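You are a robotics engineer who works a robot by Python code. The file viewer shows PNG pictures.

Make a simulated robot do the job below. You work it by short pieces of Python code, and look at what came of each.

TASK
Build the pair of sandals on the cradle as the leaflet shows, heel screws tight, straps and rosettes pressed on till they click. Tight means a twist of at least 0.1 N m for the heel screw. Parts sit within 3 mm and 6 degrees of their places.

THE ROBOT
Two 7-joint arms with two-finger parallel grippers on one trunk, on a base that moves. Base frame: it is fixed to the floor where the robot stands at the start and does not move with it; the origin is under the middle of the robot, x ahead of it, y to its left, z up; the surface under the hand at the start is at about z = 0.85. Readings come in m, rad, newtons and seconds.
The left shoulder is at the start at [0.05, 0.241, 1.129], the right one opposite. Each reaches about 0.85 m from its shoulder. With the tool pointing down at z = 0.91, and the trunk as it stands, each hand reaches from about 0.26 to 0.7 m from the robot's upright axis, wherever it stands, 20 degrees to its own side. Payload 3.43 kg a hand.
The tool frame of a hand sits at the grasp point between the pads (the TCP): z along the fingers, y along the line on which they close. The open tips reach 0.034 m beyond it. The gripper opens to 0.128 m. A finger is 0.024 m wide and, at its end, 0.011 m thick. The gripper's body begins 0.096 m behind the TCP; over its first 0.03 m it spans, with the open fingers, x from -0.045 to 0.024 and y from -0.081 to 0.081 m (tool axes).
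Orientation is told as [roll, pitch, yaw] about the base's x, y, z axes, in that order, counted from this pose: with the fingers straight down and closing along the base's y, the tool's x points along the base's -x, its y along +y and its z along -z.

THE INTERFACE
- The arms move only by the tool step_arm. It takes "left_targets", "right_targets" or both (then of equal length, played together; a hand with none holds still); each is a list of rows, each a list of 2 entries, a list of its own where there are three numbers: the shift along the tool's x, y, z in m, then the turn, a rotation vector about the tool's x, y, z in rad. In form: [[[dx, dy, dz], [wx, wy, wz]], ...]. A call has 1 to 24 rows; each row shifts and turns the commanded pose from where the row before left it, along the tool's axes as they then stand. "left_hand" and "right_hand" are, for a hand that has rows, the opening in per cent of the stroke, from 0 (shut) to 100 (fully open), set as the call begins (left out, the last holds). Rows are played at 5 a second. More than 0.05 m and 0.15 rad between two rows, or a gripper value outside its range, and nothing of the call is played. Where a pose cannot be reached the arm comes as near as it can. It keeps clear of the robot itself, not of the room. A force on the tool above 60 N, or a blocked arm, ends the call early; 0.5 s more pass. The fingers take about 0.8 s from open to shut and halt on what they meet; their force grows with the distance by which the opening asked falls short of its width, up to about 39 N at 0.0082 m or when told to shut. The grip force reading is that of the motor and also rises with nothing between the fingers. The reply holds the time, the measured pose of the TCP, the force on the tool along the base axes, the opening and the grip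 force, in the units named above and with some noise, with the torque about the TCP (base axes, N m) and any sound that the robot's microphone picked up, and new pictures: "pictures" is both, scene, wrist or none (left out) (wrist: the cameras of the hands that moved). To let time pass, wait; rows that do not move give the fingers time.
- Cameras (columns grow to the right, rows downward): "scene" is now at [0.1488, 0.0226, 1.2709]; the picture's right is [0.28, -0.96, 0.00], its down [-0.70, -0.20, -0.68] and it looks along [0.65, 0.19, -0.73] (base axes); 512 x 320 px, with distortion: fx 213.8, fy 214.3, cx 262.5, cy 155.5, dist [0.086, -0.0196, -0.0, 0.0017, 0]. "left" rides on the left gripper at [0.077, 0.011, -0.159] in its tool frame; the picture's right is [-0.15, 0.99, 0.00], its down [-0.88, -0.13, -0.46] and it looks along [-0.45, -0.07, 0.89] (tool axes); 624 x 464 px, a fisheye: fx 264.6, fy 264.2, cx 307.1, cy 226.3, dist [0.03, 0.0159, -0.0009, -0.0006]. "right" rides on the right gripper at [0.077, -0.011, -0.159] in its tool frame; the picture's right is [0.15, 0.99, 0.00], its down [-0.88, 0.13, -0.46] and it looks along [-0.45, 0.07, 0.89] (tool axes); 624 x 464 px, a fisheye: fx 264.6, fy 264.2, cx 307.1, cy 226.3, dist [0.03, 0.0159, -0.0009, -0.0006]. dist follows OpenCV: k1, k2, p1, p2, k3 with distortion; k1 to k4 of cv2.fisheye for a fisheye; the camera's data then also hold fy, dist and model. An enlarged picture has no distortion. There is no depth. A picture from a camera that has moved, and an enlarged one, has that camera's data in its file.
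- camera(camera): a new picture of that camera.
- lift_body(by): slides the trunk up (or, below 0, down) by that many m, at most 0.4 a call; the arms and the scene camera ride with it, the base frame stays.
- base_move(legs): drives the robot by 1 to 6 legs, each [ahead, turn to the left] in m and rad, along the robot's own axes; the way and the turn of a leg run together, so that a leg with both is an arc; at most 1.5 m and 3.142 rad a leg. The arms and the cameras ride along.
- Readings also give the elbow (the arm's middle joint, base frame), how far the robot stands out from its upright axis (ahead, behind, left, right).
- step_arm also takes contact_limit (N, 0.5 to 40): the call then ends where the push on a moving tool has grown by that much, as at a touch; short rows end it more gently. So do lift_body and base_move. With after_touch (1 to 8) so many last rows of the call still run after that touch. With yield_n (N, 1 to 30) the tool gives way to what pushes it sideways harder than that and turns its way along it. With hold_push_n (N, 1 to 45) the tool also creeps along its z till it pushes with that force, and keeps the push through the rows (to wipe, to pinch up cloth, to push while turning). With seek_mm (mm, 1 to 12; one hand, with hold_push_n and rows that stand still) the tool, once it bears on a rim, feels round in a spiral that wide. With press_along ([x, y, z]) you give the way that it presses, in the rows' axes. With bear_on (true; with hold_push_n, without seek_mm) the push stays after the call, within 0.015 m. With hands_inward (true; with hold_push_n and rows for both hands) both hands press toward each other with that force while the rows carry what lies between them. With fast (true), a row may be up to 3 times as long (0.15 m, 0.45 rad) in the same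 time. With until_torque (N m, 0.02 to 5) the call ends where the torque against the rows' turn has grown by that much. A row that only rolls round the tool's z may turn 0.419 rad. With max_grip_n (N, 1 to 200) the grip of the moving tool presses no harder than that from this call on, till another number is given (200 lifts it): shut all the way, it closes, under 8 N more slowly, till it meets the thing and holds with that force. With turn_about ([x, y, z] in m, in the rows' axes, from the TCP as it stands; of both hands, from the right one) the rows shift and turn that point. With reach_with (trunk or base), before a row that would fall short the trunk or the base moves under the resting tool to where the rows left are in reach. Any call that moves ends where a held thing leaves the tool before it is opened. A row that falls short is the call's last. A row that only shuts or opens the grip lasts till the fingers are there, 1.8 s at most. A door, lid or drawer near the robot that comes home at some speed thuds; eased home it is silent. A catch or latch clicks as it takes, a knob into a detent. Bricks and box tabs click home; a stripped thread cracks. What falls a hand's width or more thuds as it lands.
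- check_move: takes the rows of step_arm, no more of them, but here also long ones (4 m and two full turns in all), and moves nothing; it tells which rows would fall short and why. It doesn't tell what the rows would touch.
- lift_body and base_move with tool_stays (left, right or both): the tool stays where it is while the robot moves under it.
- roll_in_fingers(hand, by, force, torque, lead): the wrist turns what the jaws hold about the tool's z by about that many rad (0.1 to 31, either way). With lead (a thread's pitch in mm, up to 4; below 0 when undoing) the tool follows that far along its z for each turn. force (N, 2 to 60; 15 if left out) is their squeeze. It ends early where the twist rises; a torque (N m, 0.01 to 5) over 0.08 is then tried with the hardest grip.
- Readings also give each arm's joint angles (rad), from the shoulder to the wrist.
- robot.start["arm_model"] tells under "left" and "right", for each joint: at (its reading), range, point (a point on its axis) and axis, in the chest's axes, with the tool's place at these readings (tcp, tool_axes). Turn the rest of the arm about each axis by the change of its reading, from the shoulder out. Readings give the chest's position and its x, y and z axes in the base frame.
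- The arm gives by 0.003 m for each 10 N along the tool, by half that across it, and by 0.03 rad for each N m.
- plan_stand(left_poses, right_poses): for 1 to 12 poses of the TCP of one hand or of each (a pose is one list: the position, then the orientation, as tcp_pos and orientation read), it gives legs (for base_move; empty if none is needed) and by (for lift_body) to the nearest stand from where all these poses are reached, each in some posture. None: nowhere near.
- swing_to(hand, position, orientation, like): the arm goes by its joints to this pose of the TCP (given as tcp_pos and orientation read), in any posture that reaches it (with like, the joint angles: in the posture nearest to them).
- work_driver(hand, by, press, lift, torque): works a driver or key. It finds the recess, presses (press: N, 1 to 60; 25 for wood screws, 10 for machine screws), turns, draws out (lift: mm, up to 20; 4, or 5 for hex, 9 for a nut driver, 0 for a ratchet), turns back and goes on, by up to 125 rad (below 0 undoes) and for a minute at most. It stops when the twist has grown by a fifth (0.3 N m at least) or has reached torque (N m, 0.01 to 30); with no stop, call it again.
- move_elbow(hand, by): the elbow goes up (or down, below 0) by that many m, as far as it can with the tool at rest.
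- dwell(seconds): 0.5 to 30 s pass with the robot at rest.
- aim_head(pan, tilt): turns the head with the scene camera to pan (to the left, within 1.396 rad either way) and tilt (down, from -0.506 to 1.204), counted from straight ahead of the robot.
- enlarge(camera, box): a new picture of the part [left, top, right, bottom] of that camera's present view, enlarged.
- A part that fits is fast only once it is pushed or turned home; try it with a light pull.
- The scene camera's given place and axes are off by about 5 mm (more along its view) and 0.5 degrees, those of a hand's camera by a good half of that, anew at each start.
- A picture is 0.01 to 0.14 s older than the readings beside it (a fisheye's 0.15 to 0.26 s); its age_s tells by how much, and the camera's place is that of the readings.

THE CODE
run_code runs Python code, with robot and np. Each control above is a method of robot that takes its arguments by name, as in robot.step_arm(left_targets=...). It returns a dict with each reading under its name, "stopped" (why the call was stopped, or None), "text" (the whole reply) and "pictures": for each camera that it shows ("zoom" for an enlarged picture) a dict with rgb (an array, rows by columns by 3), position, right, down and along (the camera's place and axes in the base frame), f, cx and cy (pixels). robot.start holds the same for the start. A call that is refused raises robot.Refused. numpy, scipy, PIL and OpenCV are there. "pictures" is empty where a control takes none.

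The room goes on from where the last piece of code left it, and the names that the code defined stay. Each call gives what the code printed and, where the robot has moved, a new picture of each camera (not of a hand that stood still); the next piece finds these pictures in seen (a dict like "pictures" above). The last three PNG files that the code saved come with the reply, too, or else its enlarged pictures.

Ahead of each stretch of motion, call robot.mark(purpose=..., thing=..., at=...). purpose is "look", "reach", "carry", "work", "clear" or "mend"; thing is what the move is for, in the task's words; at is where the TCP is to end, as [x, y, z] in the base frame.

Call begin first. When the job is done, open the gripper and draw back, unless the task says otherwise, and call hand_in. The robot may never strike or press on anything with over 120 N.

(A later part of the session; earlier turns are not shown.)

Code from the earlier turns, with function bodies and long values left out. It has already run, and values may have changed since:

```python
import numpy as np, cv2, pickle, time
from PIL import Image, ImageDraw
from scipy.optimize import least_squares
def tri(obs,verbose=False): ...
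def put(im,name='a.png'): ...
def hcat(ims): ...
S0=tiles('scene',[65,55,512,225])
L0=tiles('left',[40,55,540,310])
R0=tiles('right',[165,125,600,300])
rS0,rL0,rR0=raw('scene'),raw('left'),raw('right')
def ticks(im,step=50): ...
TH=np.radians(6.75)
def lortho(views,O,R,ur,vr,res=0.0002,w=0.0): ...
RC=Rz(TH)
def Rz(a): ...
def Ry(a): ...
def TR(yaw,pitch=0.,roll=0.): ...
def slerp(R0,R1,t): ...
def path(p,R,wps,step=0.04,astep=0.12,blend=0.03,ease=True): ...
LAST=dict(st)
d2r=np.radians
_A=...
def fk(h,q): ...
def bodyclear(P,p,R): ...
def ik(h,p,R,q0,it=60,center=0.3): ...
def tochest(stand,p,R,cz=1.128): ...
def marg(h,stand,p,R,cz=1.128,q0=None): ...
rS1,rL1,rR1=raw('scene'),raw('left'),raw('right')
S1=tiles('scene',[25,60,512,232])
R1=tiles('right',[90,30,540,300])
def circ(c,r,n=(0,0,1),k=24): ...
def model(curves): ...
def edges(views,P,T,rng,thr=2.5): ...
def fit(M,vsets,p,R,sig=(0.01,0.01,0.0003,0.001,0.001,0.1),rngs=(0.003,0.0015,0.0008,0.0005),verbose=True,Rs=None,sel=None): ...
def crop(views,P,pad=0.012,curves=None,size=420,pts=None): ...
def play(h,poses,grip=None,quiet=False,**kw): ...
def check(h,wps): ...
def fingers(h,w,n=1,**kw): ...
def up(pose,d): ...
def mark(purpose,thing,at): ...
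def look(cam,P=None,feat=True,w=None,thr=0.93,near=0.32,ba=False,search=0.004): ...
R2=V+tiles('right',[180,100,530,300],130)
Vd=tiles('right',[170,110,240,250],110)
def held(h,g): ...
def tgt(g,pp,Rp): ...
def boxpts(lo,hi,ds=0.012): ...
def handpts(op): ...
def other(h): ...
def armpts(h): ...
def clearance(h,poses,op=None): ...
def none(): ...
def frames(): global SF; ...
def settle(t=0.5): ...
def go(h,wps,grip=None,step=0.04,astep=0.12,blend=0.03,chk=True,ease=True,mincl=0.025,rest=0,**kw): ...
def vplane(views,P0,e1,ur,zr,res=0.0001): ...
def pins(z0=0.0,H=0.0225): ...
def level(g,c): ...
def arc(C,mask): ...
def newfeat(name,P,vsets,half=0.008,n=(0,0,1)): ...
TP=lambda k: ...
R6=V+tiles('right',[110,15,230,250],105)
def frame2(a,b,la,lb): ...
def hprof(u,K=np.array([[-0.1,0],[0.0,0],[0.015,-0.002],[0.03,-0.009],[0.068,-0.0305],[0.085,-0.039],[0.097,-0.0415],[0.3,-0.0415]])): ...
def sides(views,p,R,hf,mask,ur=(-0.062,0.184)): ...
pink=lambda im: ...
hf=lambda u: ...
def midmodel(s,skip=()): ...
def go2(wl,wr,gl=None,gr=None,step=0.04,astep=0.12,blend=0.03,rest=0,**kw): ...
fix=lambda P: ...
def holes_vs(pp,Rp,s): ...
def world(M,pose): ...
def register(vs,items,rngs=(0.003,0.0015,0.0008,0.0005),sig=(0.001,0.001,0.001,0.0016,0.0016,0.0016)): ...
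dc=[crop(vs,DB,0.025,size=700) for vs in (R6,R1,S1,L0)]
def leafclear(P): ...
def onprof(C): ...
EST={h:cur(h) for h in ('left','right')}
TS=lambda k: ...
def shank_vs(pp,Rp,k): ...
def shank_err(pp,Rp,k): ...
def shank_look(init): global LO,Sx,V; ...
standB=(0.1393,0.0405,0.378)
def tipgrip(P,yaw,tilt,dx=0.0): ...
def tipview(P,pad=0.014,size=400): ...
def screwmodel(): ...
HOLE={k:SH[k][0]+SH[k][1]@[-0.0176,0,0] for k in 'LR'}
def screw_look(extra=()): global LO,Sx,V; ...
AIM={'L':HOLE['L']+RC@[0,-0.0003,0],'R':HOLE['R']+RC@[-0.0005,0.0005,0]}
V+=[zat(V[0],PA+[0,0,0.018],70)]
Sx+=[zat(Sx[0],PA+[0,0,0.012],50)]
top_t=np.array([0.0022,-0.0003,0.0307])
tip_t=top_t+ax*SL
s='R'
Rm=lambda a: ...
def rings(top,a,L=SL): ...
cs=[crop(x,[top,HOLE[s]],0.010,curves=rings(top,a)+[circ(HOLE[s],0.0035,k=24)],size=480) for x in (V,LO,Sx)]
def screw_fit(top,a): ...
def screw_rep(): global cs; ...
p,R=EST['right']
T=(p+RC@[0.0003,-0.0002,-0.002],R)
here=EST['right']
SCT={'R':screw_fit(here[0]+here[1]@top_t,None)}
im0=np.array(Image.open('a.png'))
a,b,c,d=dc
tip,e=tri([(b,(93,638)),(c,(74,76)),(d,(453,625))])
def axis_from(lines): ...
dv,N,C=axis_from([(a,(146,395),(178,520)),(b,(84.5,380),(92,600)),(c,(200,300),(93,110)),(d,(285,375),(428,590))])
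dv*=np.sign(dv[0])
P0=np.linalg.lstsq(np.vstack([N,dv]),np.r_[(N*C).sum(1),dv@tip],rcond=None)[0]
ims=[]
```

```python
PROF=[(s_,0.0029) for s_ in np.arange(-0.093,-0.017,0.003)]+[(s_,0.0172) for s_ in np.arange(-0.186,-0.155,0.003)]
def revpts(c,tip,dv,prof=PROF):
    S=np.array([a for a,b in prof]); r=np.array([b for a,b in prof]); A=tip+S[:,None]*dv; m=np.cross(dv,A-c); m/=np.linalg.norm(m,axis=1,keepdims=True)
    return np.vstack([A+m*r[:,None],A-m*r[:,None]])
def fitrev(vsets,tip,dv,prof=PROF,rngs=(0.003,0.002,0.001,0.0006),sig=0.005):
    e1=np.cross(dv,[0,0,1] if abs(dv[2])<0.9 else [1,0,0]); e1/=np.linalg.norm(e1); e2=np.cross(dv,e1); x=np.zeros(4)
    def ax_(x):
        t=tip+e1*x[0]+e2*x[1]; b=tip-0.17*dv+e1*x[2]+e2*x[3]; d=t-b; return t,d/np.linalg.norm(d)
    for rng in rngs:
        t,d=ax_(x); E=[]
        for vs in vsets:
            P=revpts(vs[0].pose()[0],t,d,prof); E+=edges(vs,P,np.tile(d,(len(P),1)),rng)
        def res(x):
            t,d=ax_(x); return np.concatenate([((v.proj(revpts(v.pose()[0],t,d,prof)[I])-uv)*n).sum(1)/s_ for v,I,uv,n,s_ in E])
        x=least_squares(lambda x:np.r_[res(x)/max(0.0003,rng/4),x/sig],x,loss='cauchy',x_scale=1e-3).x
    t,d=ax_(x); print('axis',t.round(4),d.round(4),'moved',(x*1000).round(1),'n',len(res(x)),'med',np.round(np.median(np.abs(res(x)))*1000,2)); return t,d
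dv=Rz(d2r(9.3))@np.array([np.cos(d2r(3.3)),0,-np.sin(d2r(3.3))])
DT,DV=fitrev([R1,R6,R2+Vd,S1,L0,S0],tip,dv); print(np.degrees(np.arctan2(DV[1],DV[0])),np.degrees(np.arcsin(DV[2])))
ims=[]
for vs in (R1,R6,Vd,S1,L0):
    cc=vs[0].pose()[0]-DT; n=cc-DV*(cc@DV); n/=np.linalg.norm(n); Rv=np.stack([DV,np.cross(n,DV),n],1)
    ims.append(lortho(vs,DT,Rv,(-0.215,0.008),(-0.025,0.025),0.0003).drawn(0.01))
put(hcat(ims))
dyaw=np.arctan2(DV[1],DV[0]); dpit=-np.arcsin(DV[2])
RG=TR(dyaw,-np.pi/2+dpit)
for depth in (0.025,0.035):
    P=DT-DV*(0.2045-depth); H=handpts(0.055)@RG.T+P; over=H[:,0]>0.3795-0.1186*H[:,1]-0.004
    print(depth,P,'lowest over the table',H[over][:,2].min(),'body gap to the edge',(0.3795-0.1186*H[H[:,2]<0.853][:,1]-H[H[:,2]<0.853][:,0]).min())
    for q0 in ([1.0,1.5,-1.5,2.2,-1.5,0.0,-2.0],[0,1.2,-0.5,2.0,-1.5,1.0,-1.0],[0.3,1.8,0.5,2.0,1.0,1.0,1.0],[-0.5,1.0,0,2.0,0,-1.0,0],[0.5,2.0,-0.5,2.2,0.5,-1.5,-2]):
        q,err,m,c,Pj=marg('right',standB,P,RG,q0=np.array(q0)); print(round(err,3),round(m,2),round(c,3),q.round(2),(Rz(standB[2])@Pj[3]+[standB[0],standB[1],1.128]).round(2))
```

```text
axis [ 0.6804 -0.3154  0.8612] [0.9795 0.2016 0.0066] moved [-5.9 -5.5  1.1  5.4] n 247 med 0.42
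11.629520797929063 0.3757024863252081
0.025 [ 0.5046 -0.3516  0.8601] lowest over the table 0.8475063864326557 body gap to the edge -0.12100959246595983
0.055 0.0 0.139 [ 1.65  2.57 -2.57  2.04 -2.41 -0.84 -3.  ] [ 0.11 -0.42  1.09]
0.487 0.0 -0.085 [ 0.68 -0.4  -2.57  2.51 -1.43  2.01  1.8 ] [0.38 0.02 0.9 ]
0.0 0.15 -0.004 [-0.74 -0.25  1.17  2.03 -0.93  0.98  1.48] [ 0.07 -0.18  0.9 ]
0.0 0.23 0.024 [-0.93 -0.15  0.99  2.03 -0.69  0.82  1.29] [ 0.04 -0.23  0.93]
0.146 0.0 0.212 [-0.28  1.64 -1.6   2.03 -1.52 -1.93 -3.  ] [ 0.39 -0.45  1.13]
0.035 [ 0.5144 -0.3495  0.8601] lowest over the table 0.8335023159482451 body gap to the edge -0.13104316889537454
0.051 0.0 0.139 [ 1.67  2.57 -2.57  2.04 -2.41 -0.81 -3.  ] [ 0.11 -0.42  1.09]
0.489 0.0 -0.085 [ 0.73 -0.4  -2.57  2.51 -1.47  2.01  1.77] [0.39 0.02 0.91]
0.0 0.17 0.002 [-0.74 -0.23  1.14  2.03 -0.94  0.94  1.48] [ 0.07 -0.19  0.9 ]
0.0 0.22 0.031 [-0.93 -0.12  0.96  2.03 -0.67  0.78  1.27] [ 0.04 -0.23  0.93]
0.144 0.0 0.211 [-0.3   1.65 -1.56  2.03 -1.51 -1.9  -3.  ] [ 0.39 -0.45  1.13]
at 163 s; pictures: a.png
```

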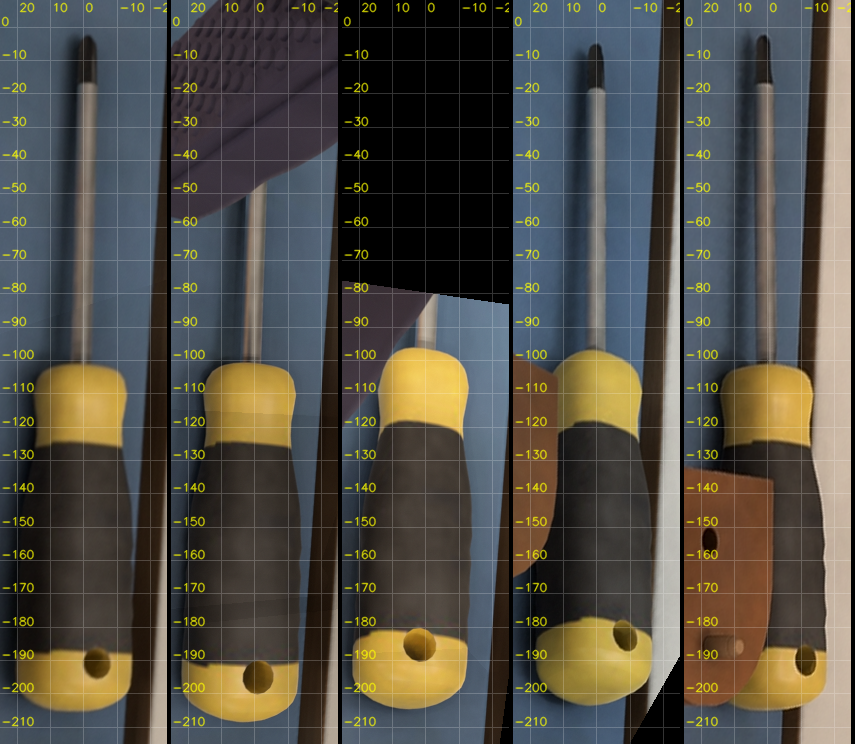

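```python
def solve_off(s_,L):
    A=[];b=[]
    for vs,o in L:
        cc=vs[0].pose()[0]-(DT+s_*DV); n=cc-DV*(cc@DV); n/=np.linalg.norm(n); A.append(np.cross(n,DV)); b.append(o/1000)
    A.append(DV*3); b.append(0); x=np.linalg.lstsq(np.array(A),np.array(b),rcond=None)[0]; print(np.round((np.array(A)@x-b)*1000,2)); return DT+s_*DV+x
Pa=solve_off(-0.02,[(R1,-1.1),(S1,-0.2),(L0,0.7)]); Pb=solve_off(-0.17,[(R1,4.2),(R6,4.9),(Vd,4.9),(S1,3.2),(L0,2.7)]); Pc=solve_off(-0.11,[(R1,0.8),(R6,1.4),(Vd,1.0),(L0,0.1)])
print(Pa,Pb,Pc)
d=(Pa-Pb)/np.linalg.norm(Pa-Pb); print(np.degrees(np.arctan2(d[1],d[0])),np.degrees(np.arcsin(d[2])))
PROF2=[(s_,0.0029) for s_ in np.arange(-0.093,-0.017,0.003)]
DT,DV=fitrev([R1,R6,R2+Vd,S1,L0,S0],Pa+d*((tip-Pa)@d),d,rngs=(0.001,0.0007,0.0005),sig=0.001); print(np.degrees(np.arctan2(DV[1],DV[0])),np.degrees(np.arcsin(DV[2])))
ims=[]
for vs in (R1,R6,Vd,S1,L0,S0):
    cc=vs[0].pose()[0]-DT; n=cc-DV*(cc@DV); n/=np.linalg.norm(n); Rv=np.stack([DV,np.cross(n,DV),n],1)
    ims.append(lortho(vs,DT,Rv,(-0.215,0.008),(-0.025,0.025),0.0003).drawn(0.01))
put(hcat(ims))
```

```text
[-0.04  0.08 -0.05 -0.  ]
[-0.01 -0.3   0.19  0.16 -0.04 -0.  ]
[ 0.03 -0.38  0.27  0.09 -0.  ]
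[ 0.6617 -0.3235  0.8575] [ 0.5128 -0.344   0.8608] [ 0.5723 -0.3358  0.8615]
7.836790047566538 -1.255505445251273
axis [ 0.6813 -0.3228  0.8548] [ 0.9914  0.1233 -0.0446] moved [ 2.   2.3 -0.2 -1.6] n 273 med 0.35
7.089392893100337 -2.5546051189538033
at 163 s; pictures: a.png
```

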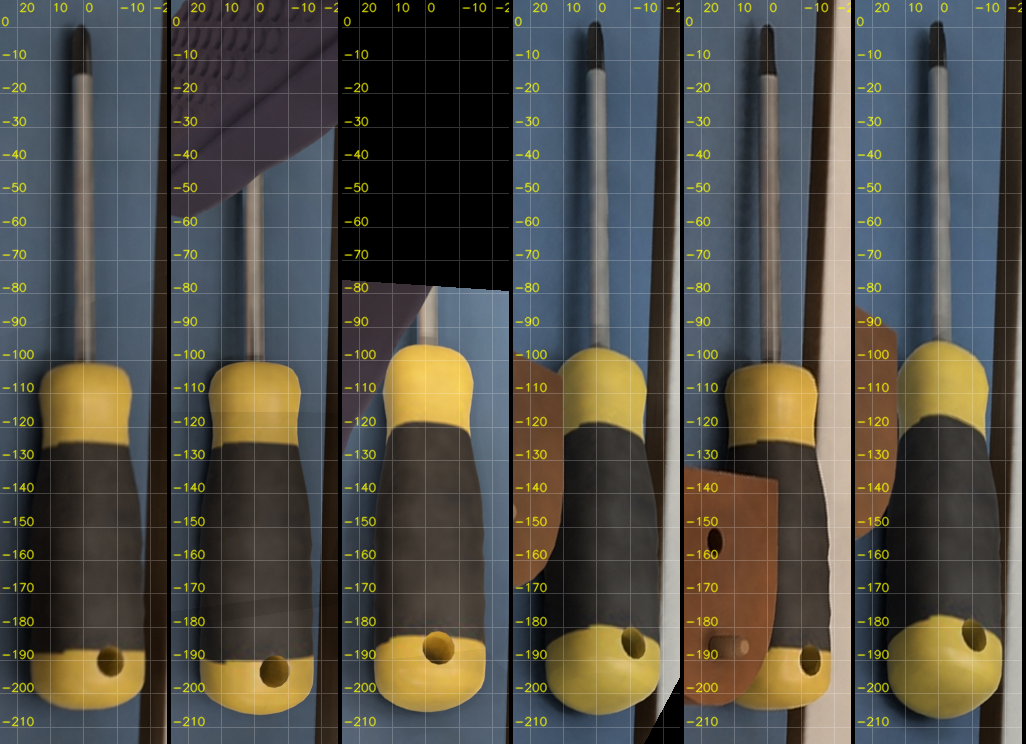

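```python
DT=np.array([0.6813,-0.3224,0.8552]); Pb=np.array([0.5128,-0.3452,0.8635]); DV=(DT-Pb)/np.linalg.norm(DT-Pb)
dyaw=np.arctan2(DV[1],DV[0]); dpit=-np.arcsin(DV[2]); print(np.degrees([dyaw,dpit]))
RG=TR(dyaw,-np.pi/2+dpit)@Rz(np.pi); print(RG.round(2))
edge=lambda P:0.3795-0.1186*P[:,1]
for depth in (0.010,0.015,0.02,0.025):
    P=DT-DV*(0.2045-depth); H=handpts(0.05)@RG.T+P; low=H[:,2]<0.8505
    print(depth,P,'body gap to the edge',(edge(H[low])-H[low][:,0]).min().round(4),'finger low',H[H[:,0]>edge(H)][:,2].min().round(4))
P=DT-DV*(0.2045-0.015)
rng=np.random.default_rng(0); rg=_A['right'][3]; sol=[]
for i in range(60):
    q,err,m,c,Pj=marg('right',standB,P,RG,q0=rng.uniform(rg[:,0],rg[:,1]))
    if err<0.002 and c>0 and not any(np.abs(q-x[0]).max()<0.3 for x in sol): sol.append((q,m,c,Rz(standB[2])@Pj[3]+[standB[0],standB[1],1.128]))
for q,m,c,e in sorted(sol,key=lambda x:-x[1]): print(round(m,2),round(c,3),q.round(2),e.round(2))
print(LAST['right_joint angles']); none()
```

```text
[7.706  2.7946]
[[ 0.05  0.13  0.99]
 [ 0.01 -0.99  0.13]
 [ 1.    0.   -0.05]]
0.01 [ 0.4888 -0.3484  0.8647] body gap to the edge 0.0283 finger low 0.851
0.015 [ 0.4937 -0.3478  0.8644] body gap to the edge 0.0232 finger low 0.8508
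0.02 [ 0.4987 -0.3471  0.8642] body gap to the edge 0.0182 finger low 0.8506
0.025 [ 0.5036 -0.3464  0.864 ] body gap to the edge -0.1173 finger low 0.8503
0.11 0.21 [ 0.61  1.72 -2.45  2.13 -1.55 -1.82 -0.41] [ 0.36 -0.46  1.15]
0.11 0.211 [ 0.1   1.67 -2.    2.13  1.64  1.9   2.74] [ 0.38 -0.46  1.14]
0.06 0.211 [-0.32  1.66 -1.6   2.13  1.66  1.94  2.74] [ 0.39 -0.45  1.14]
0.03 0.211 [2.5  1.48 1.84 2.13 1.68 1.97 2.75] [ 0.4  -0.45  1.13]
0.02 0.211 [ 2.4   1.47  1.93  2.13 -1.46 -1.98 -0.39] [ 0.4  -0.45  1.13]
[2.114, 0.208, -2.103, 1.649, -0.574, 1.395, 1.051]
at 163 s; pictures: a.png
```

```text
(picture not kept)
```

```python
Rt_=Rz(TH); Oc=np.array([0.43,-0.39,0.85])
ims=[lortho(vs,Oc,Rt_,(-0.03,0.2),(-0.07,0.06),0.0004).drawn(0.01) for vs in (R0+[rR0],R1+[rR1],L0+[rL0],R2+Vd)]
put(hcat(ims))
def swivel(h,stand,p,R,q0,cz=1.128):
    """walk the elbow round from q0, both ways"""
    pc,Rc=tochest(stand,p,R,cz); rg=_A[h][3]; out=[]
    for sg in (1,-1):
        q=np.array(q0,float); q,err,m,c,P=ik(h,pc,Rc,q,center=0); prev=None
        for i in range(60):
            x,S,P,Z=fk(h,q); J=np.vstack([np.cross(Z,x-P).T,0.3*Z.T]); n=np.linalg.svd(J)[2][-1]
            n=n*sg*np.sign(n[0]) if prev is None else n*np.sign(n@prev); prev=n
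            q,err,m,c,P=ik(h,pc,Rc,q+0.12*n,center=0,it=15)
            if err>0.002 or m<0.005: break
            out.append((sg*(i+1),m,c,q.copy(),Rz(stand[2])@P[3]+[stand[0],stand[1],cz]))
    return sorted(out,key=lambda x:x[0])
for cz in (1.128,1.22):
    o_=swivel('right',standB,P,RG,sol[[i for i,x in enumerate(sol) if abs(x[0][0]-0.61)<0.05][0]][0],cz); print(cz)
    for x in o_[::3]: print(round(x[1],2),round(x[2],3),x[3].round(2),x[4].round(2))
```

```text
1.128
0.01 0.211 [-0.88  1.68 -1.08  2.13 -1.45 -2.   -0.39] [ 0.41 -0.45  1.13]
0.04 0.211 [-0.62  1.67 -1.32  2.13 -1.46 -1.97 -0.4 ] [ 0.4  -0.45  1.13]
0.06 0.211 [-0.36  1.66 -1.57  2.13 -1.48 -1.95 -0.4 ] [ 0.39 -0.45  1.14]
0.09 0.211 [-0.09  1.67 -1.81  2.13 -1.49 -1.92 -0.4 ] [ 0.39 -0.46  1.14]
0.12 0.211 [ 0.17  1.68 -2.06  2.13 -1.51 -1.89 -0.4 ] [ 0.38 -0.46  1.14]
0.15 0.211 [ 0.43  1.7  -2.3   2.13 -1.53 -1.85 -0.41] [ 0.37 -0.46  1.14]
1.22
0.04 0.203 [-1.11  1.27 -0.57  1.82 -1.61 -1.63 -0.39] [ 0.31 -0.47  1.16]
0.25 0.206 [-0.9   1.34 -0.83  1.82 -1.54 -1.72 -0.39] [ 0.33 -0.46  1.16]
0.23 0.207 [-0.68  1.37 -1.1   1.82 -1.5  -1.78 -0.38] [ 0.35 -0.46  1.15]
0.18 0.207 [-0.44  1.39 -1.37  1.82 -1.46 -1.83 -0.38] [ 0.36 -0.46  1.15]
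0.14 0.208 [-0.21  1.39 -1.63  1.82 -1.42 -1.87 -0.37] [ 0.37 -0.45  1.15]
0.09 0.207 [ 0.03  1.38 -1.9   1.82 -1.39 -1.92 -0.36] [ 0.38 -0.45  1.14]
0.04 0.207 [ 0.26  1.36 -2.17  1.82 -1.34 -1.97 -0.35] [ 0.39 -0.44  1.14]
at 163 s; pictures: a.png
```

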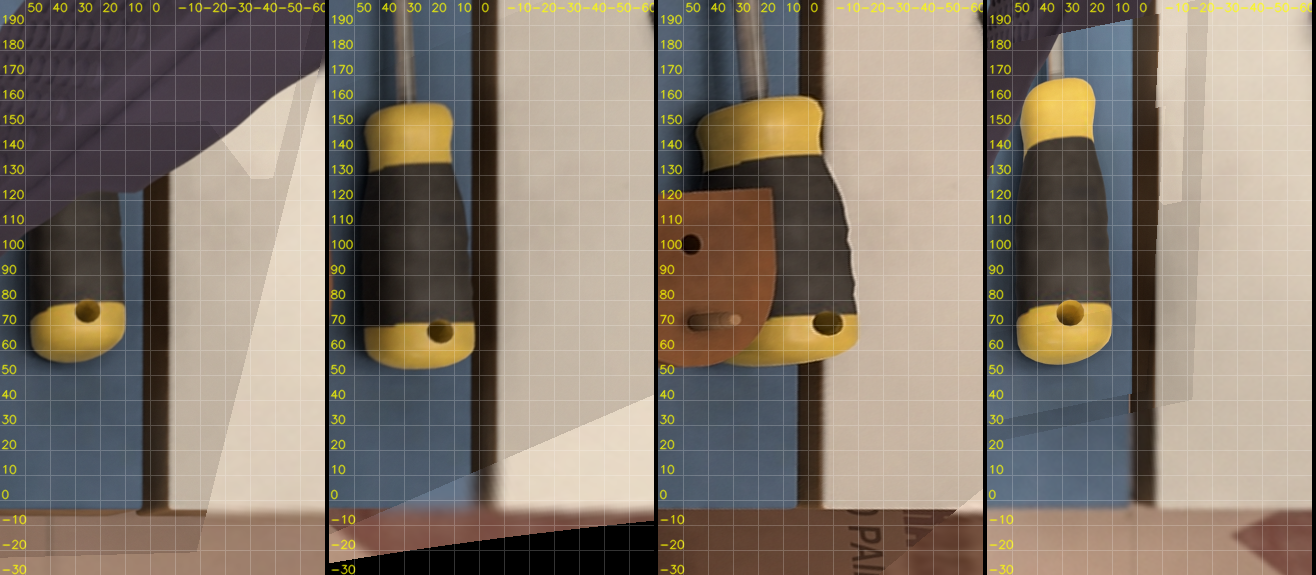

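```python
DEP=0.022; PG=DT-DV*(0.2045-DEP)+[0,0,0.001]
def best(h,stand,p,R,cz,seeds):
    out=[]
    for q0 in seeds:
        q,err,m,c,P=marg(h,stand,p,R,cz,q0=np.array(q0))
        if err<0.002: out.append((m,c,q)); out+=[(x[1],x[2],x[3]) for x in swivel(h,stand,p,R,q,cz)]
    out=[o for o in out if o[1]>0.02]
    return max(out,key=lambda x:x[0]) if out else None
seeds=[[0.5,1.7,-2.35,2.13,-1.53,-1.85,-0.41],[-0.8,1.35,-0.9,1.82,-1.52,-1.75,-0.39]]
for cz in (1.128,1.17,1.22):
    for dz,dx in ((0,0),(0.04,0),(0.08,0),(0.08,0.06),(0.12,0.12)):
        b_=best('right',standB,PG+[dx,0,dz],RG,cz,seeds); print(cz,dz,dx,None if b_ is None else (round(b_[0],2),b_[2].round(2).tolist()))
for cz in (1.128,1.17,1.22):
    for k in 'LR':
        q,err,m,c,P=marg('right',standB,HOLE[k]+[0,0,0.009+0.1825+0.02],TR(d2r(-90)),cz,q0=np.array([2,0.3,-1.5,1.8,-1.2,1.8,-0.2])); print(cz,k,round(err,3),round(m,2),round(c,3),q.round(2))
none()
```

```text
1.128 0 0 (np.float64(0.2), [0.5, 1.72, -2.33, 2.13, -1.53, -1.81, -0.4])
1.128 0.04 0 (np.float64(0.27), [0.46, 1.89, -2.26, 2.25, -1.59, -1.73, -0.38])
1.128 0.08 0 (np.float64(0.17), [0.08, 1.98, -1.98, 2.34, -1.58, -1.83, -0.34])
1.128 0.08 0.06 (np.float64(0.19), [0.15, 2.04, -1.79, 2.33, -1.43, -1.61, -0.28])
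1.128 0.12 0.12 (np.float64(0.17), [0.46, 2.21, -1.71, 2.34, -1.34, -1.21, -0.23])
1.17 0 0 (np.float64(0.14), [-1.0, 1.54, -0.84, 2.0, -1.46, -1.86, -0.4])
1.17 0.04 0 (np.float64(0.19), [0.49, 1.71, -2.32, 2.13, -1.52, -1.82, -0.4])
1.17 0.08 0 (np.float64(0.27), [0.47, 1.88, -2.27, 2.24, -1.59, -1.73, -0.38])
1.17 0.08 0.06 (np.float64(0.29), [0.1, 1.88, -1.76, 2.22, -1.41, -1.66, -0.32])
1.17 0.12 0.12 (np.float64(0.25), [0.48, 2.06, -1.79, 2.26, -1.35, -1.28, -0.29])
1.22 0 0 (np.float64(0.28), [-0.82, 1.36, -0.91, 1.83, -1.51, -1.73, -0.38])
1.22 0.04 0 (np.float64(0.18), [-0.95, 1.5, -0.86, 1.97, -1.47, -1.83, -0.4])
1.22 0.08 0 (np.float64(0.17), [0.52, 1.67, -2.36, 2.1, -1.5, -1.84, -0.4])
1.22 0.08 0.06 (np.float64(0.39), [0.53, 1.73, -2.15, 2.08, -1.42, -1.62, -0.36])
1.22 0.12 0.12 (np.float64(0.38), [0.36, 1.87, -1.77, 2.14, -1.33, -1.41, -0.32])
1.128 L 0.0 0.34 0.043 [ 2.34 -0.06 -1.68  1.31 -0.79  1.64  0.16]
1.128 R 0.0 0.38 0.102 [ 2.39  0.34 -1.66  1.76 -0.78  1.63  0.21]
1.17 L 0.0 0.36 0.05 [ 2.26 -0.04 -1.67  1.41 -0.87  1.56  0.23]
1.17 R 0.0 0.45 0.107 [ 2.3   0.36 -1.66  1.86 -0.87  1.56  0.27]
1.22 L 0.0 0.37 0.058 [ 2.15 -0.03 -1.68  1.51 -0.98  1.49  0.3 ]
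1.22 R 0.0 0.53 0.111 [ 2.2   0.37 -1.67  1.96 -0.98  1.48  0.34]
at 163 s; pictures: a.png
```

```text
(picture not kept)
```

```python
CZ=1.128
def wfk(h,q,stand=None):
    stand=stand or standB; x,S,P,Z=fk(h,q); A=Rz(stand[2]); o=np.array([stand[0],stand[1],CZ]); return A@x+o,A@S,P@A.T+o,bodyclear(P,x,S)
def jpath(h,qs,n=24):
    """even samples along a joint-space polyline, rounded by a spline"""
    from scipy.interpolate import CubicSpline
    qs=np.array(qs); t=np.r_[0,np.cumsum(np.linalg.norm(np.diff(qs,axis=0),axis=1))]; f=CubicSpline(t,qs,bc_type='natural') if len(qs)>2 else (lambda u:qs[0]+np.outer(u/t[-1],qs[1]-qs[0]))
    return f(np.linspace(0,t[-1],n))
def report(h,Q,drv=0.0,op=0.05):
    for q in Q:
        p,R,P,c=wfk(h,q); H=handpts(op)@R.T+p; over=H[:,0]>edge(H)-0.01
        print(p.round(2),'z',R[:,2].round(2),'low',H[over][:,2].min().round(2) if over.any() else '-','tip',(p+R[:,2]*drv).round(2) if drv else '','elbow',P[3].round(2),'wrist',P[5].round(2),'body',round(c,2),'leaf',round(leafclear(np.vstack([H,p+R[:,2]*drv])),2))
qn=np.array(LAST['right_joint angles']); here=EST['right']
q1,err,m,c,_=ik('right',*tochest(standB,*up(here,0.07)),qn,center=0)
PRE=(PG+[0.03,0.004,0.07],RG)
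b_=best('right',standB,*PRE,CZ,seeds); q2=b_[2]; print(q1.round(2),q2.round(2),b_[0])
report('right',jpath('right',[q1,q2],11)); none()
```

```text
[ 2.22  0.23 -2.03  1.59 -0.49  1.55  1.06] [ 0.    1.96 -1.8   2.33 -1.48 -1.77 -0.33] 0.18406996751411464
[0.46 0.13 1.04] z [-0.43 -0.17 -0.89] low 1.0 tip  elbow [ 0.53 -0.12  1.31] wrist [0.56 0.17 1.24] body 0.09 leaf 0.25
[0.48 0.16 0.97] z [-0.51  0.16 -0.84] low 0.92 tip  elbow [ 0.56 -0.16  1.24] wrist [0.6  0.13 1.17] body 0.12 leaf 0.18
[0.51 0.18 0.91] z [-0.49  0.47 -0.74] low 0.86 tip  elbow [ 0.58 -0.21  1.18] wrist [0.62 0.07 1.08] body 0.14 leaf 0.13
[0.54 0.18 0.85] z [-0.33  0.7  -0.63] low 0.8 tip  elbow [ 0.57 -0.26  1.12] wrist [0.62 0.01 1.  ] body 0.16 leaf 0.09
[0.57 0.14 0.8 ] z [-0.09  0.83 -0.55] low 0.75 tip  elbow [ 0.54 -0.31  1.07] wrist [ 0.59 -0.05  0.93] body 0.18 leaf 0.08
[0.6  0.08 0.76] z [ 0.2   0.84 -0.5 ] low 0.71 tip  elbow [ 0.5  -0.36  1.05] wrist [ 0.55 -0.12  0.88] body 0.19 leaf 0.11
[ 0.61 -0.01  0.74] z [ 0.48  0.73 -0.48] low 0.68 tip  elbow [ 0.46 -0.4   1.05] wrist [ 0.49 -0.19  0.85] body 0.19 leaf 0.17
[ 0.6  -0.12  0.74] z [ 0.71  0.55 -0.44] low 0.69 tip  elbow [ 0.42 -0.44  1.08] wrist [ 0.43 -0.25  0.84] body 0.19 leaf 0.19
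[ 0.58 -0.22  0.78] z [ 0.86  0.36 -0.36] low 0.73 tip  elbow [ 0.39 -0.45  1.12] wrist [ 0.38 -0.3   0.86] body 0.21 leaf 0.22
[ 0.56 -0.3   0.85] z [ 0.95  0.21 -0.22] low 0.8 tip  elbow [ 0.37 -0.46  1.17] wrist [ 0.33 -0.35  0.9 ] body 0.21 leaf 0.28
[ 0.53 -0.34  0.94] z [ 0.99  0.13 -0.05] low 0.89 tip  elbow [ 0.38 -0.44  1.23] wrist [ 0.3  -0.37  0.95] body 0.2 leaf 0.34
at 163 s; pictures: a.png
```

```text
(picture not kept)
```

```python
def follow(h,poses,q,stand=None):
    Q=[]
    for p,R in poses:
        q,err,m,c,P=ik(h,*tochest(stand or standB,p,R,CZ),q,it=16,center=0.08); Q.append((q.copy(),err,m,c))
    return Q
def sub(P,n=24): return P if len(P)<=n else [P[int(round(i))] for i in np.linspace(0,len(P)-1,n)]
Rh=here[1]
cands={
'a':[up(here,0.07),(np.array([0.60,-0.10,1.03]),slerp(Rh,RG,0.35)),(np.array([0.62,-0.30,1.0]),slerp(Rh,RG,0.8)),PRE],
'b':[up(here,0.07),(np.array([0.68,-0.02,1.03]),slerp(Rh,RG,0.6)),(np.array([0.68,-0.25,1.0]),RG),PRE],
'c':[up(here,0.07),(np.array([0.52,-0.30,1.0]),slerp(Rh,RG,0.3)),PRE]}
for k,w in cands.items():
    w=w+[(PG,RG)]; P=path(*here,w,0.03,0.1); Q=follow('right',P,qn)
    print(k,len(P),'maxerr',round(max(x[1] for x in Q),3),'minmarg',round(min(x[2] for x in Q),2),'maxstep',np.abs(np.diff([x[0] for x in Q],axis=0)).max().round(2),Q[-1][0].round(2))
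    print('  ',check('right',sub(P)))
none()
```

```text
a 28 maxerr 0.115 minmarg 0.0 maxstep 0.55 [ 0.8   1.79 -2.57  2.13 -1.57 -1.72 -0.4 ]
   right hand would fall short: row 14, 15, 16, 17, 18, 19, 20, 21, 22, 23, 24 (row 14: joint 4 at its end (1 is at the shoulder); short by 0.021 m and 0.087 rad; another posture of the arm reaches the last pose; with reach_with the robot looks for a place from which the rows are in reach)
b 32 maxerr 0.138 minmarg 0.0 maxstep 0.63 [ 0.79  1.78 -2.57  2.13 -1.57 -1.73 -0.4 ]
   right hand would fall short: row 13, 14, 15, 16, 17, 18, 19, 20, 21, 22, 23, 24 (row 13: joint 4 at its end (1 is at the shoulder); short by 0.009 m and 0.035 rad; another posture of the arm reaches the last pose; with reach_with the robot looks for a place from which the rows are in reach)
c 33 maxerr 0.213 minmarg 0.0 maxstep 0.73 [ 1.62  2.57 -2.57  2.15  0.78  0.71 -3.  ]
   right hand would fall short: row 16, 17, 18, 19, 20, 21, 22, 23, 24 (row 16: joint 4 at its end (1 is at the shoulder); short by 0.013 m and 0.227 rad; another posture of the arm reaches the last pose; with reach_with the robot looks for a place from which the rows are in reach)
at 163 s; pictures: scene, a.png
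```

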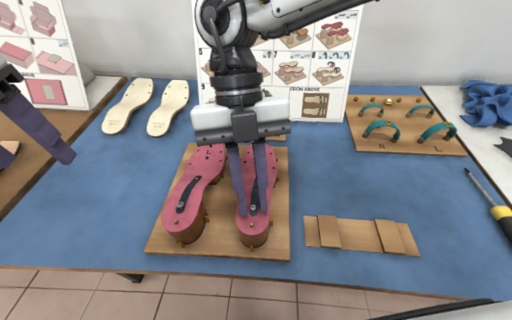

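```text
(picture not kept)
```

```python
KEYP=np.array([[x,y,z] for x in (-0.012,0.012) for y in (-0.04,0.04) for z in (0.034,)]+[[x,y,z] for x in (-0.045,0.026) for y in (-0.083,0.083) for z in (-0.096,-0.16)]+[[0.115,y,z] for y in (-0.032,0.032) for z in (-0.145,-0.2)])
def floor_at(P):
    """height to keep above, by place"""
    sm=lambda x:1/(1+np.exp(-np.clip(x,-30,30)))
    on=sm((P[:,0]-edge(P)+0.03)/0.015)
    return 0.70+on*(0.215+0.06*sm((P[:,1]+0.0)/0.03)*sm((0.70-P[:,0])/0.03)+0.025*sm((P[:,0]-0.68)/0.03))
def optpath(h,qa,qb,n=11,drv=0.0,mids=None,wt=3.0):
    rg=_A[h][3]; Q0=jpath(h,[qa]+(mids or [])+[qb],n)
    K=KEYP if not drv else np.vstack([KEYP,[[0,0,drv]]])
    def f(x):
        Q=np.vstack([qa,x.reshape(-1,7),qb]); r=[np.diff(Q,axis=0).ravel()*0.7,np.diff(Q,2,axis=0).ravel()*1.5]; T=[];Ws=[]
        for i,q in enumerate(Q):
            p,R,P,c=wfk(h,q); H=K@R.T+p; T.append(np.r_[p,P[5],P[5]+0.15*R[:,0]])
            if 0<i<len(Q)-1:
                r+=[np.maximum(floor_at(H)-H[:,2],0)*40,[max(0.07-c,0)*30],np.maximum(0.25-(q-rg[:,0]),0)*4,np.maximum(0.25-(rg[:,1]-q),0)*4,[max(0.05-leafclear(H),0)*40],np.maximum(H[:,1]-0.30,0)*30,[max(0.93-P[3][2],0)*20]]
        T=np.array(T); r+=[np.diff(T,axis=0).ravel()*wt,np.diff(T,2,axis=0).ravel()*wt*2]
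        return np.concatenate(r)
    s_=least_squares(f,Q0[1:-1].ravel(),max_nfev=40); return np.vstack([qa,s_.x.reshape(-1,7),qb]),s_.cost
q2=np.array([0.4,2.0,-2.1,2.3,-1.5,-1.7,-0.35]); q2,err,m,c,_=ik('right',*tochest(standB,*PRE),q2,center=0); print(q2.round(2),m)
q2b=q2+[0,0,0,0,np.pi,-2*q2[5],np.pi]
res={}
for k,qb in (('flip',q2),('keep',q2b)):
    t=time.time(); Q,cost=optpath('right',q1,qb,mids=[np.array([1.8,1.3,-1.7,1.8,(q1[4]+qb[4])/2,(q1[5]+qb[5])/2,(q1[6]+qb[6])/2])]); res[k]=Q
    print(k,round(cost,2),round(time.time()-t)); print(Q.round(2)); report('right',Q)
    P=[wfk('right',q)[:2] for q in jpath('right',Q,22)]+[(PG,RG)]; print(check('right',P))
none()
```

```text
[ 0.37  2.02 -2.06  2.33 -1.54 -1.61 -0.34] 0.18405595307252964
flip 1.72 8
[[ 2.22  0.23 -2.03  1.59 -0.49  1.55  1.06]
 [ 2.14  0.56 -1.92  1.81 -0.68  1.24  0.91]
 [ 2.02  0.86 -1.84  1.99 -0.87  0.95  0.73]
 [ 1.87  1.11 -1.78  2.13 -1.07  0.68  0.53]
 [ 1.69  1.33 -1.74  2.22 -1.27  0.4   0.34]
 [ 1.5   1.52 -1.72  2.27 -1.45  0.1   0.15]
 [ 1.3   1.69 -1.72  2.28 -1.58 -0.22 -0.01]
 [ 1.09  1.84 -1.74  2.28 -1.66 -0.56 -0.14]
 [ 0.87  1.97 -1.79  2.28 -1.68 -0.91 -0.24]
 [ 0.63  2.05 -1.89  2.31 -1.64 -1.26 -0.31]
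 [ 0.37  2.02 -2.06  2.33 -1.54 -1.61 -0.34]]
[0.46 0.13 1.04] z [-0.43 -0.17 -0.89] low 1.0 tip  elbow [ 0.53 -0.12  1.31] wrist [0.56 0.17 1.24] body 0.09 leaf 0.25
[0.49 0.14 1.03] z [-0.39  0.23 -0.89] low 0.98 tip  elbow [ 0.55 -0.22  1.27] wrist [0.58 0.08 1.24] body 0.14 leaf 0.23
[0.53 0.13 1.03] z [-0.27  0.57 -0.78] low 0.98 tip  elbow [ 0.54 -0.3   1.22] wrist [ 0.59 -0.    1.21] body 0.17 leaf 0.23
[0.57 0.12 1.03] z [-0.07  0.8  -0.6 ] low 0.98 tip  elbow [ 0.51 -0.36  1.17] wrist [ 0.59 -0.07  1.17] body 0.19 leaf 0.21
[0.62 0.08 1.02] z [ 0.16  0.89 -0.42] low 0.97 tip  elbow [ 0.47 -0.41  1.14] wrist [ 0.58 -0.13  1.12] body 0.21 leaf 0.17
[0.65 0.03 1.01] z [ 0.38  0.89 -0.26] low 0.96 tip  elbow [ 0.42 -0.44  1.12] wrist [ 0.56 -0.18  1.07] body 0.21 leaf 0.14
[ 0.68 -0.04  1.  ] z [ 0.57  0.81 -0.12] low 0.95 tip  elbow [ 0.37 -0.46  1.13] wrist [ 0.54 -0.23  1.03] body 0.21 leaf 0.12
[ 0.67 -0.12  0.99] z [ 0.72  0.7  -0.  ] low 0.94 tip  elbow [ 0.33 -0.47  1.15] wrist [ 0.5  -0.28  0.99] body 0.21 leaf 0.14
[ 0.65 -0.2   0.98] z [0.83 0.56 0.07] low 0.92 tip  elbow [ 0.31 -0.47  1.19] wrist [ 0.45 -0.33  0.97] body 0.2 leaf 0.2
[ 0.6  -0.27  0.97] z [0.92 0.38 0.06] low 0.91 tip  elbow [ 0.31 -0.46  1.23] wrist [ 0.38 -0.36  0.95] body 0.2 leaf 0.26
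[ 0.53 -0.34  0.94] z [ 0.99  0.13 -0.05] low 0.89 tip  elbow [ 0.33 -0.45  1.24] wrist [ 0.3  -0.37  0.95] body 0.2 leaf 0.34
every row is in reach
keep 1.57 9
[[ 2.22  0.23 -2.03  1.59 -0.49  1.55  1.06]
 [ 2.11  0.44 -1.97  1.72 -0.27  1.51  1.29]
 [ 1.99  0.64 -1.92  1.84 -0.08  1.47  1.52]
 [ 1.85  0.85 -1.9   1.94  0.11  1.44  1.73]
 [ 1.7   1.05 -1.88  2.03  0.3   1.43  1.93]
 [ 1.52  1.26 -1.88  2.1   0.48  1.45  2.12]
 [ 1.32  1.46 -1.89  2.17  0.68  1.48  2.28]
 [ 1.11  1.64 -1.91  2.22  0.88  1.53  2.43]
 [ 0.87  1.81 -1.95  2.27  1.09  1.58  2.57]
 [ 0.63  1.93 -2.    2.29  1.32  1.61  2.69]
 [ 0.37  2.02 -2.06  2.33  1.6   1.61  2.8 ]]
[0.46 0.13 1.04] z [-0.43 -0.17 -0.89] low 1.0 tip  elbow [ 0.53 -0.12  1.31] wrist [0.56 0.17 1.24] body 0.09 leaf 0.25
[0.41 0.11 1.06] z [-0.74 -0.03 -0.67] low 1.03 tip  elbow [ 0.55 -0.18  1.27] wrist [0.58 0.12 1.22] body 0.12 leaf 0.25
[0.39 0.09 1.09] z [-0.92  0.11 -0.38] low 1.04 tip  elbow [ 0.56 -0.23  1.23] wrist [0.6  0.06 1.18] body 0.13 leaf 0.24
[0.39 0.06 1.12] z [-0.96  0.26 -0.04] low 1.01 tip  elbow [ 0.55 -0.29  1.18] wrist [ 0.62 -0.    1.13] body 0.12 leaf 0.21
[0.41 0.03 1.15] z [-0.87  0.4   0.28] low 0.98 tip  elbow [ 0.53 -0.34  1.14] wrist [ 0.61 -0.06  1.08] body 0.13 leaf 0.2
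[ 0.44 -0.    1.16] z [-0.64  0.53  0.56] low 0.94 tip  elbow [ 0.49 -0.39  1.12] wrist [ 0.59 -0.13  1.02] body 0.14 leaf 0.18
[ 0.49 -0.05  1.15] z [-0.29  0.61  0.74] low 0.9 tip  elbow [ 0.43 -0.43  1.11] wrist [ 0.56 -0.19  0.97] body 0.16 leaf 0.23
[ 0.53 -0.1   1.12] z [0.12 0.63 0.77] low 0.86 tip  elbow [ 0.38 -0.46  1.12] wrist [ 0.5  -0.25  0.94] body 0.18 leaf 0.3
[ 0.56 -0.17  1.07] z [0.53 0.56 0.63] low 0.84 tip  elbow [ 0.34 -0.47  1.16] wrist [ 0.43 -0.3   0.92] body 0.21 leaf 0.31
[ 0.56 -0.25  1.  ] z [0.85 0.41 0.34] low 0.89 tip  elbow [ 0.33 -0.46  1.2 ] wrist [ 0.36 -0.35  0.92] body 0.2 leaf 0.29
[ 0.53 -0.34  0.94] z [ 0.99  0.13 -0.05] low 0.89 tip  elbow [ 0.33 -0.45  1.24] wrist [ 0.3  -0.37  0.95] body 0.2 leaf 0.34
every row is in reach
at 163 s; pictures: scene, a.png
```

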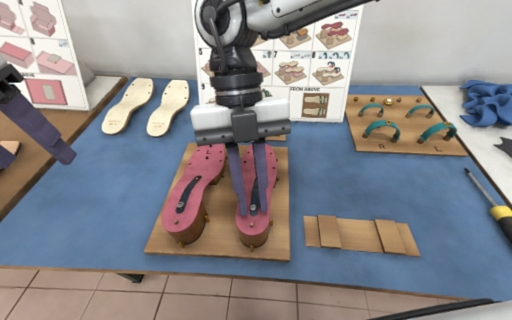

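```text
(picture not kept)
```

```python
def fkway(h,Q,n=16): return [wfk(h,q)[:2] for q in jpath(h,Q,n)]
W=fkway('right',res['flip'])
wps=[up(here,0.06)]+W[1:-1]+[PRE,(PG+[0.008,0.001,0.035],RG)]
P=path(*EST['right'],wps,0.04,0.14,0.02); print(len(P),clearance('right',P),check('right',sub(P)))
mark('reach','screwdriver',PG)
r=play('right',P+[P[-1]]*2,grip=0.056)
print(LAST['right_joint angles'],LAST['right_elbow'])
V=look('right',[DT-DV*s_ for s_ in np.arange(0,0.21,0.01)],w=104)
put(crop(V,[DT,DT-0.205*DV],0.03,curves=[revpts(V[0].pose()[0],DT,DV)],size=600).img)
```

```text
29 0.1632950438347489 every row is in reach
right tcp [0.5058, -0.3452, 0.9012] rpy [   2.2   86.7 -170.1] F [-0.6, 0.3, 0.3] T [0.0, 0.0, 0.0] w 0.0557 gf 0.0
   clock: 170.3 | right joints allow a turn about the tool's z of: [3.316, -2.618]
[0.927, 2.086, -2.538, 2.244, -1.7, -1.435, -0.37] [0.2642, -0.4686, 1.2008]
tool [ 0.5066 -0.345   0.9012] [   1.79   86.66 -170.63] vs plan mm [-2.1  0.9  1.1] deg [-0.18  0.53 -0.12]
at 170 s; pictures: scene, right, a.png
```

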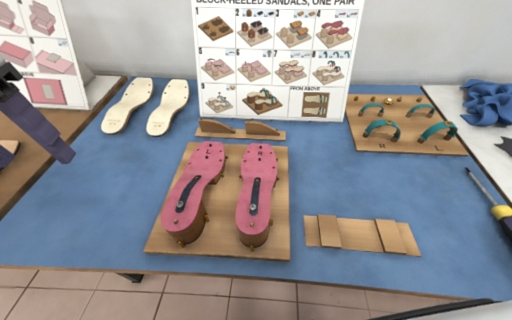

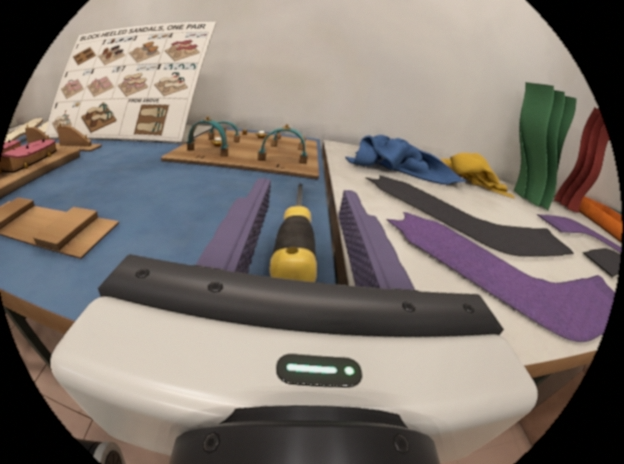

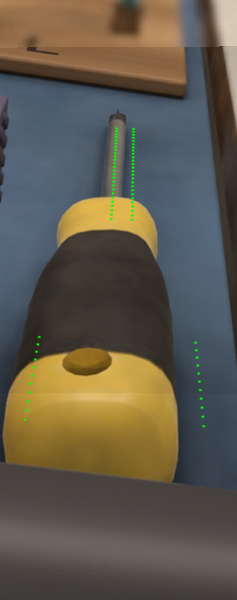

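```python
VD=V
PROF=[(s_,0.0029) for s_ in np.arange(-0.093,-0.017,0.003)]+[(s_,0.0168) for s_ in np.arange(-0.186,-0.160,0.003)]
t0=DT+[0,0.0018,0.0012]; b0=Pb+[0,0.003,0.0025]; d0=(t0-b0)/np.linalg.norm(t0-b0)
t1,d1=fitrev([VD,R1,R6,R2+Vd,S1,L0],t0,d0,prof=PROF,rngs=(0.0015,0.001,0.0007),sig=0.003); print(np.degrees([np.arctan2(d1[1],d1[0]),np.arcsin(d1[2])]),t1-0.17*d1)
ims=[]
for vs in (VD,R1,R6,Vd,S1,L0):
    cc=vs[0].pose()[0]-t1; n=cc-d1*(cc@d1); n/=np.linalg.norm(n); Rv=np.stack([d1,np.cross(n,d1),n],1)
    ims.append(lortho(vs,t1,Rv,(-0.215,0.008),(-0.025,0.025),0.0003).drawn(0.01))
put(hcat(ims))
```

```text
axis [ 0.6813 -0.3207  0.8567] [ 0.9904  0.1286 -0.0509] moved [ 0.1 -0.3  0.3  0.6] n 280 med 0.29
[ 7.3958 -2.9203] [ 0.513  -0.3425  0.8654]
at 170 s; pictures: a.png
```

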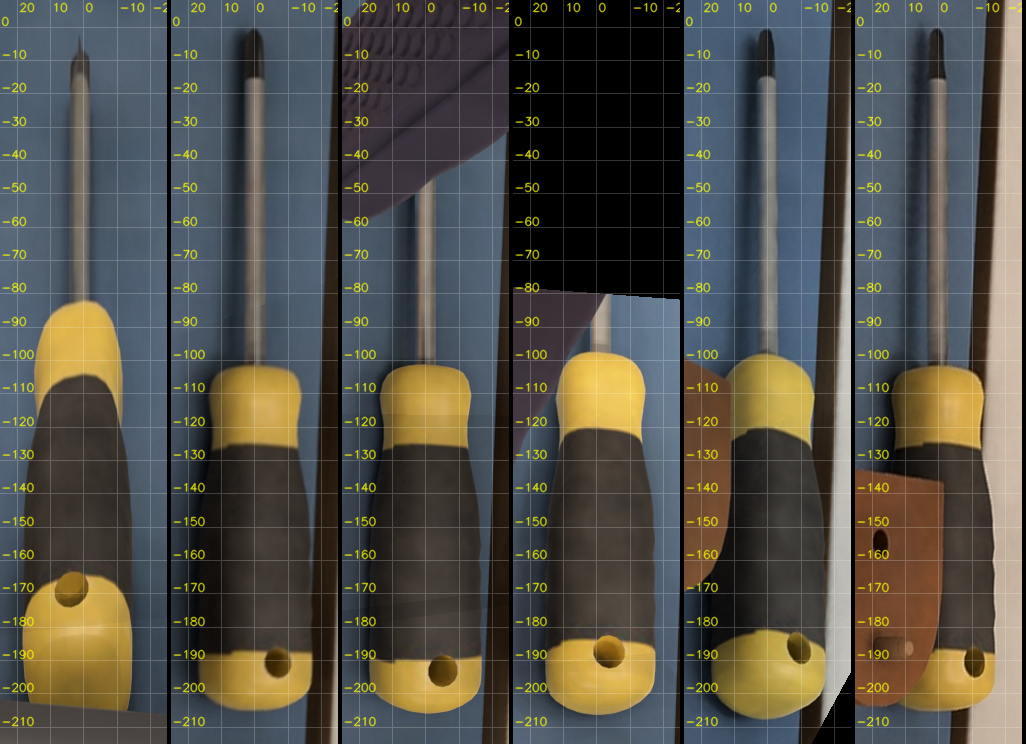

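```python
DT,DV=t1+[0,0.001,0],d1; DV=(DT-(t1-0.17*d1+[0,0.0016,0])); DV/=np.linalg.norm(DV)
dyaw=np.arctan2(DV[1],DV[0]); dpit=-np.arcsin(DV[2]); RG=TR(dyaw,-np.pi/2+dpit)@Rz(np.pi); DL=0.1835
PG=DT-DV*DL; H=handpts(0.056)@RG.T+PG; low=H[:,2]<0.8505; print(PG,(edge(H[low])-H[low][:,0]).min())
r=go('right',[(PG+[0,0,0.015],RG),(PG,RG)],step=0.012,blend=0.008,contact_limit=8,rest=2)
V=look('right',[DT-DV*s_ for s_ in np.arange(0,0.21,0.01)],w=104); p,R=EST['right']; print('tip in tool',(DT-p)@R*1000,'handle',(DT-0.17*DV-p)@R*1000)
put(crop(V,[DT,DT-0.205*DV],0.04,curves=[revpts(V[0].pose()[0],DT,DV,PROF)],size=500).img); print(LAST['right_joint angles'])
```

```text
[ 0.4995 -0.3426  0.8661] 0.017636103507803258
right tcp [0.4989, -0.3445, 0.8673] rpy [   1.9   87.2 -171. ] F [0.1, 0.1, -0.2] T [0.0, -0.04, 0.02] w 0.0557 gf 0.0
   clock: 172.3 | right joints allow a turn about the tool's z of: [3.316, -2.443]
tool [ 0.4993 -0.3439  0.8673] [   0.89   87.19 -171.99] vs plan mm [-0.2 -1.2  1.2] deg [-0.03 -0.12 -0.07]
tip in tool [ -1.57    -1.4326 183.9343] handle [-1.2376 -1.2195 13.9347]
[0.773, 1.738, -2.58, 2.138, -1.548, -1.777, -0.428]
at 172 s; pictures: scene, right, a.png
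```

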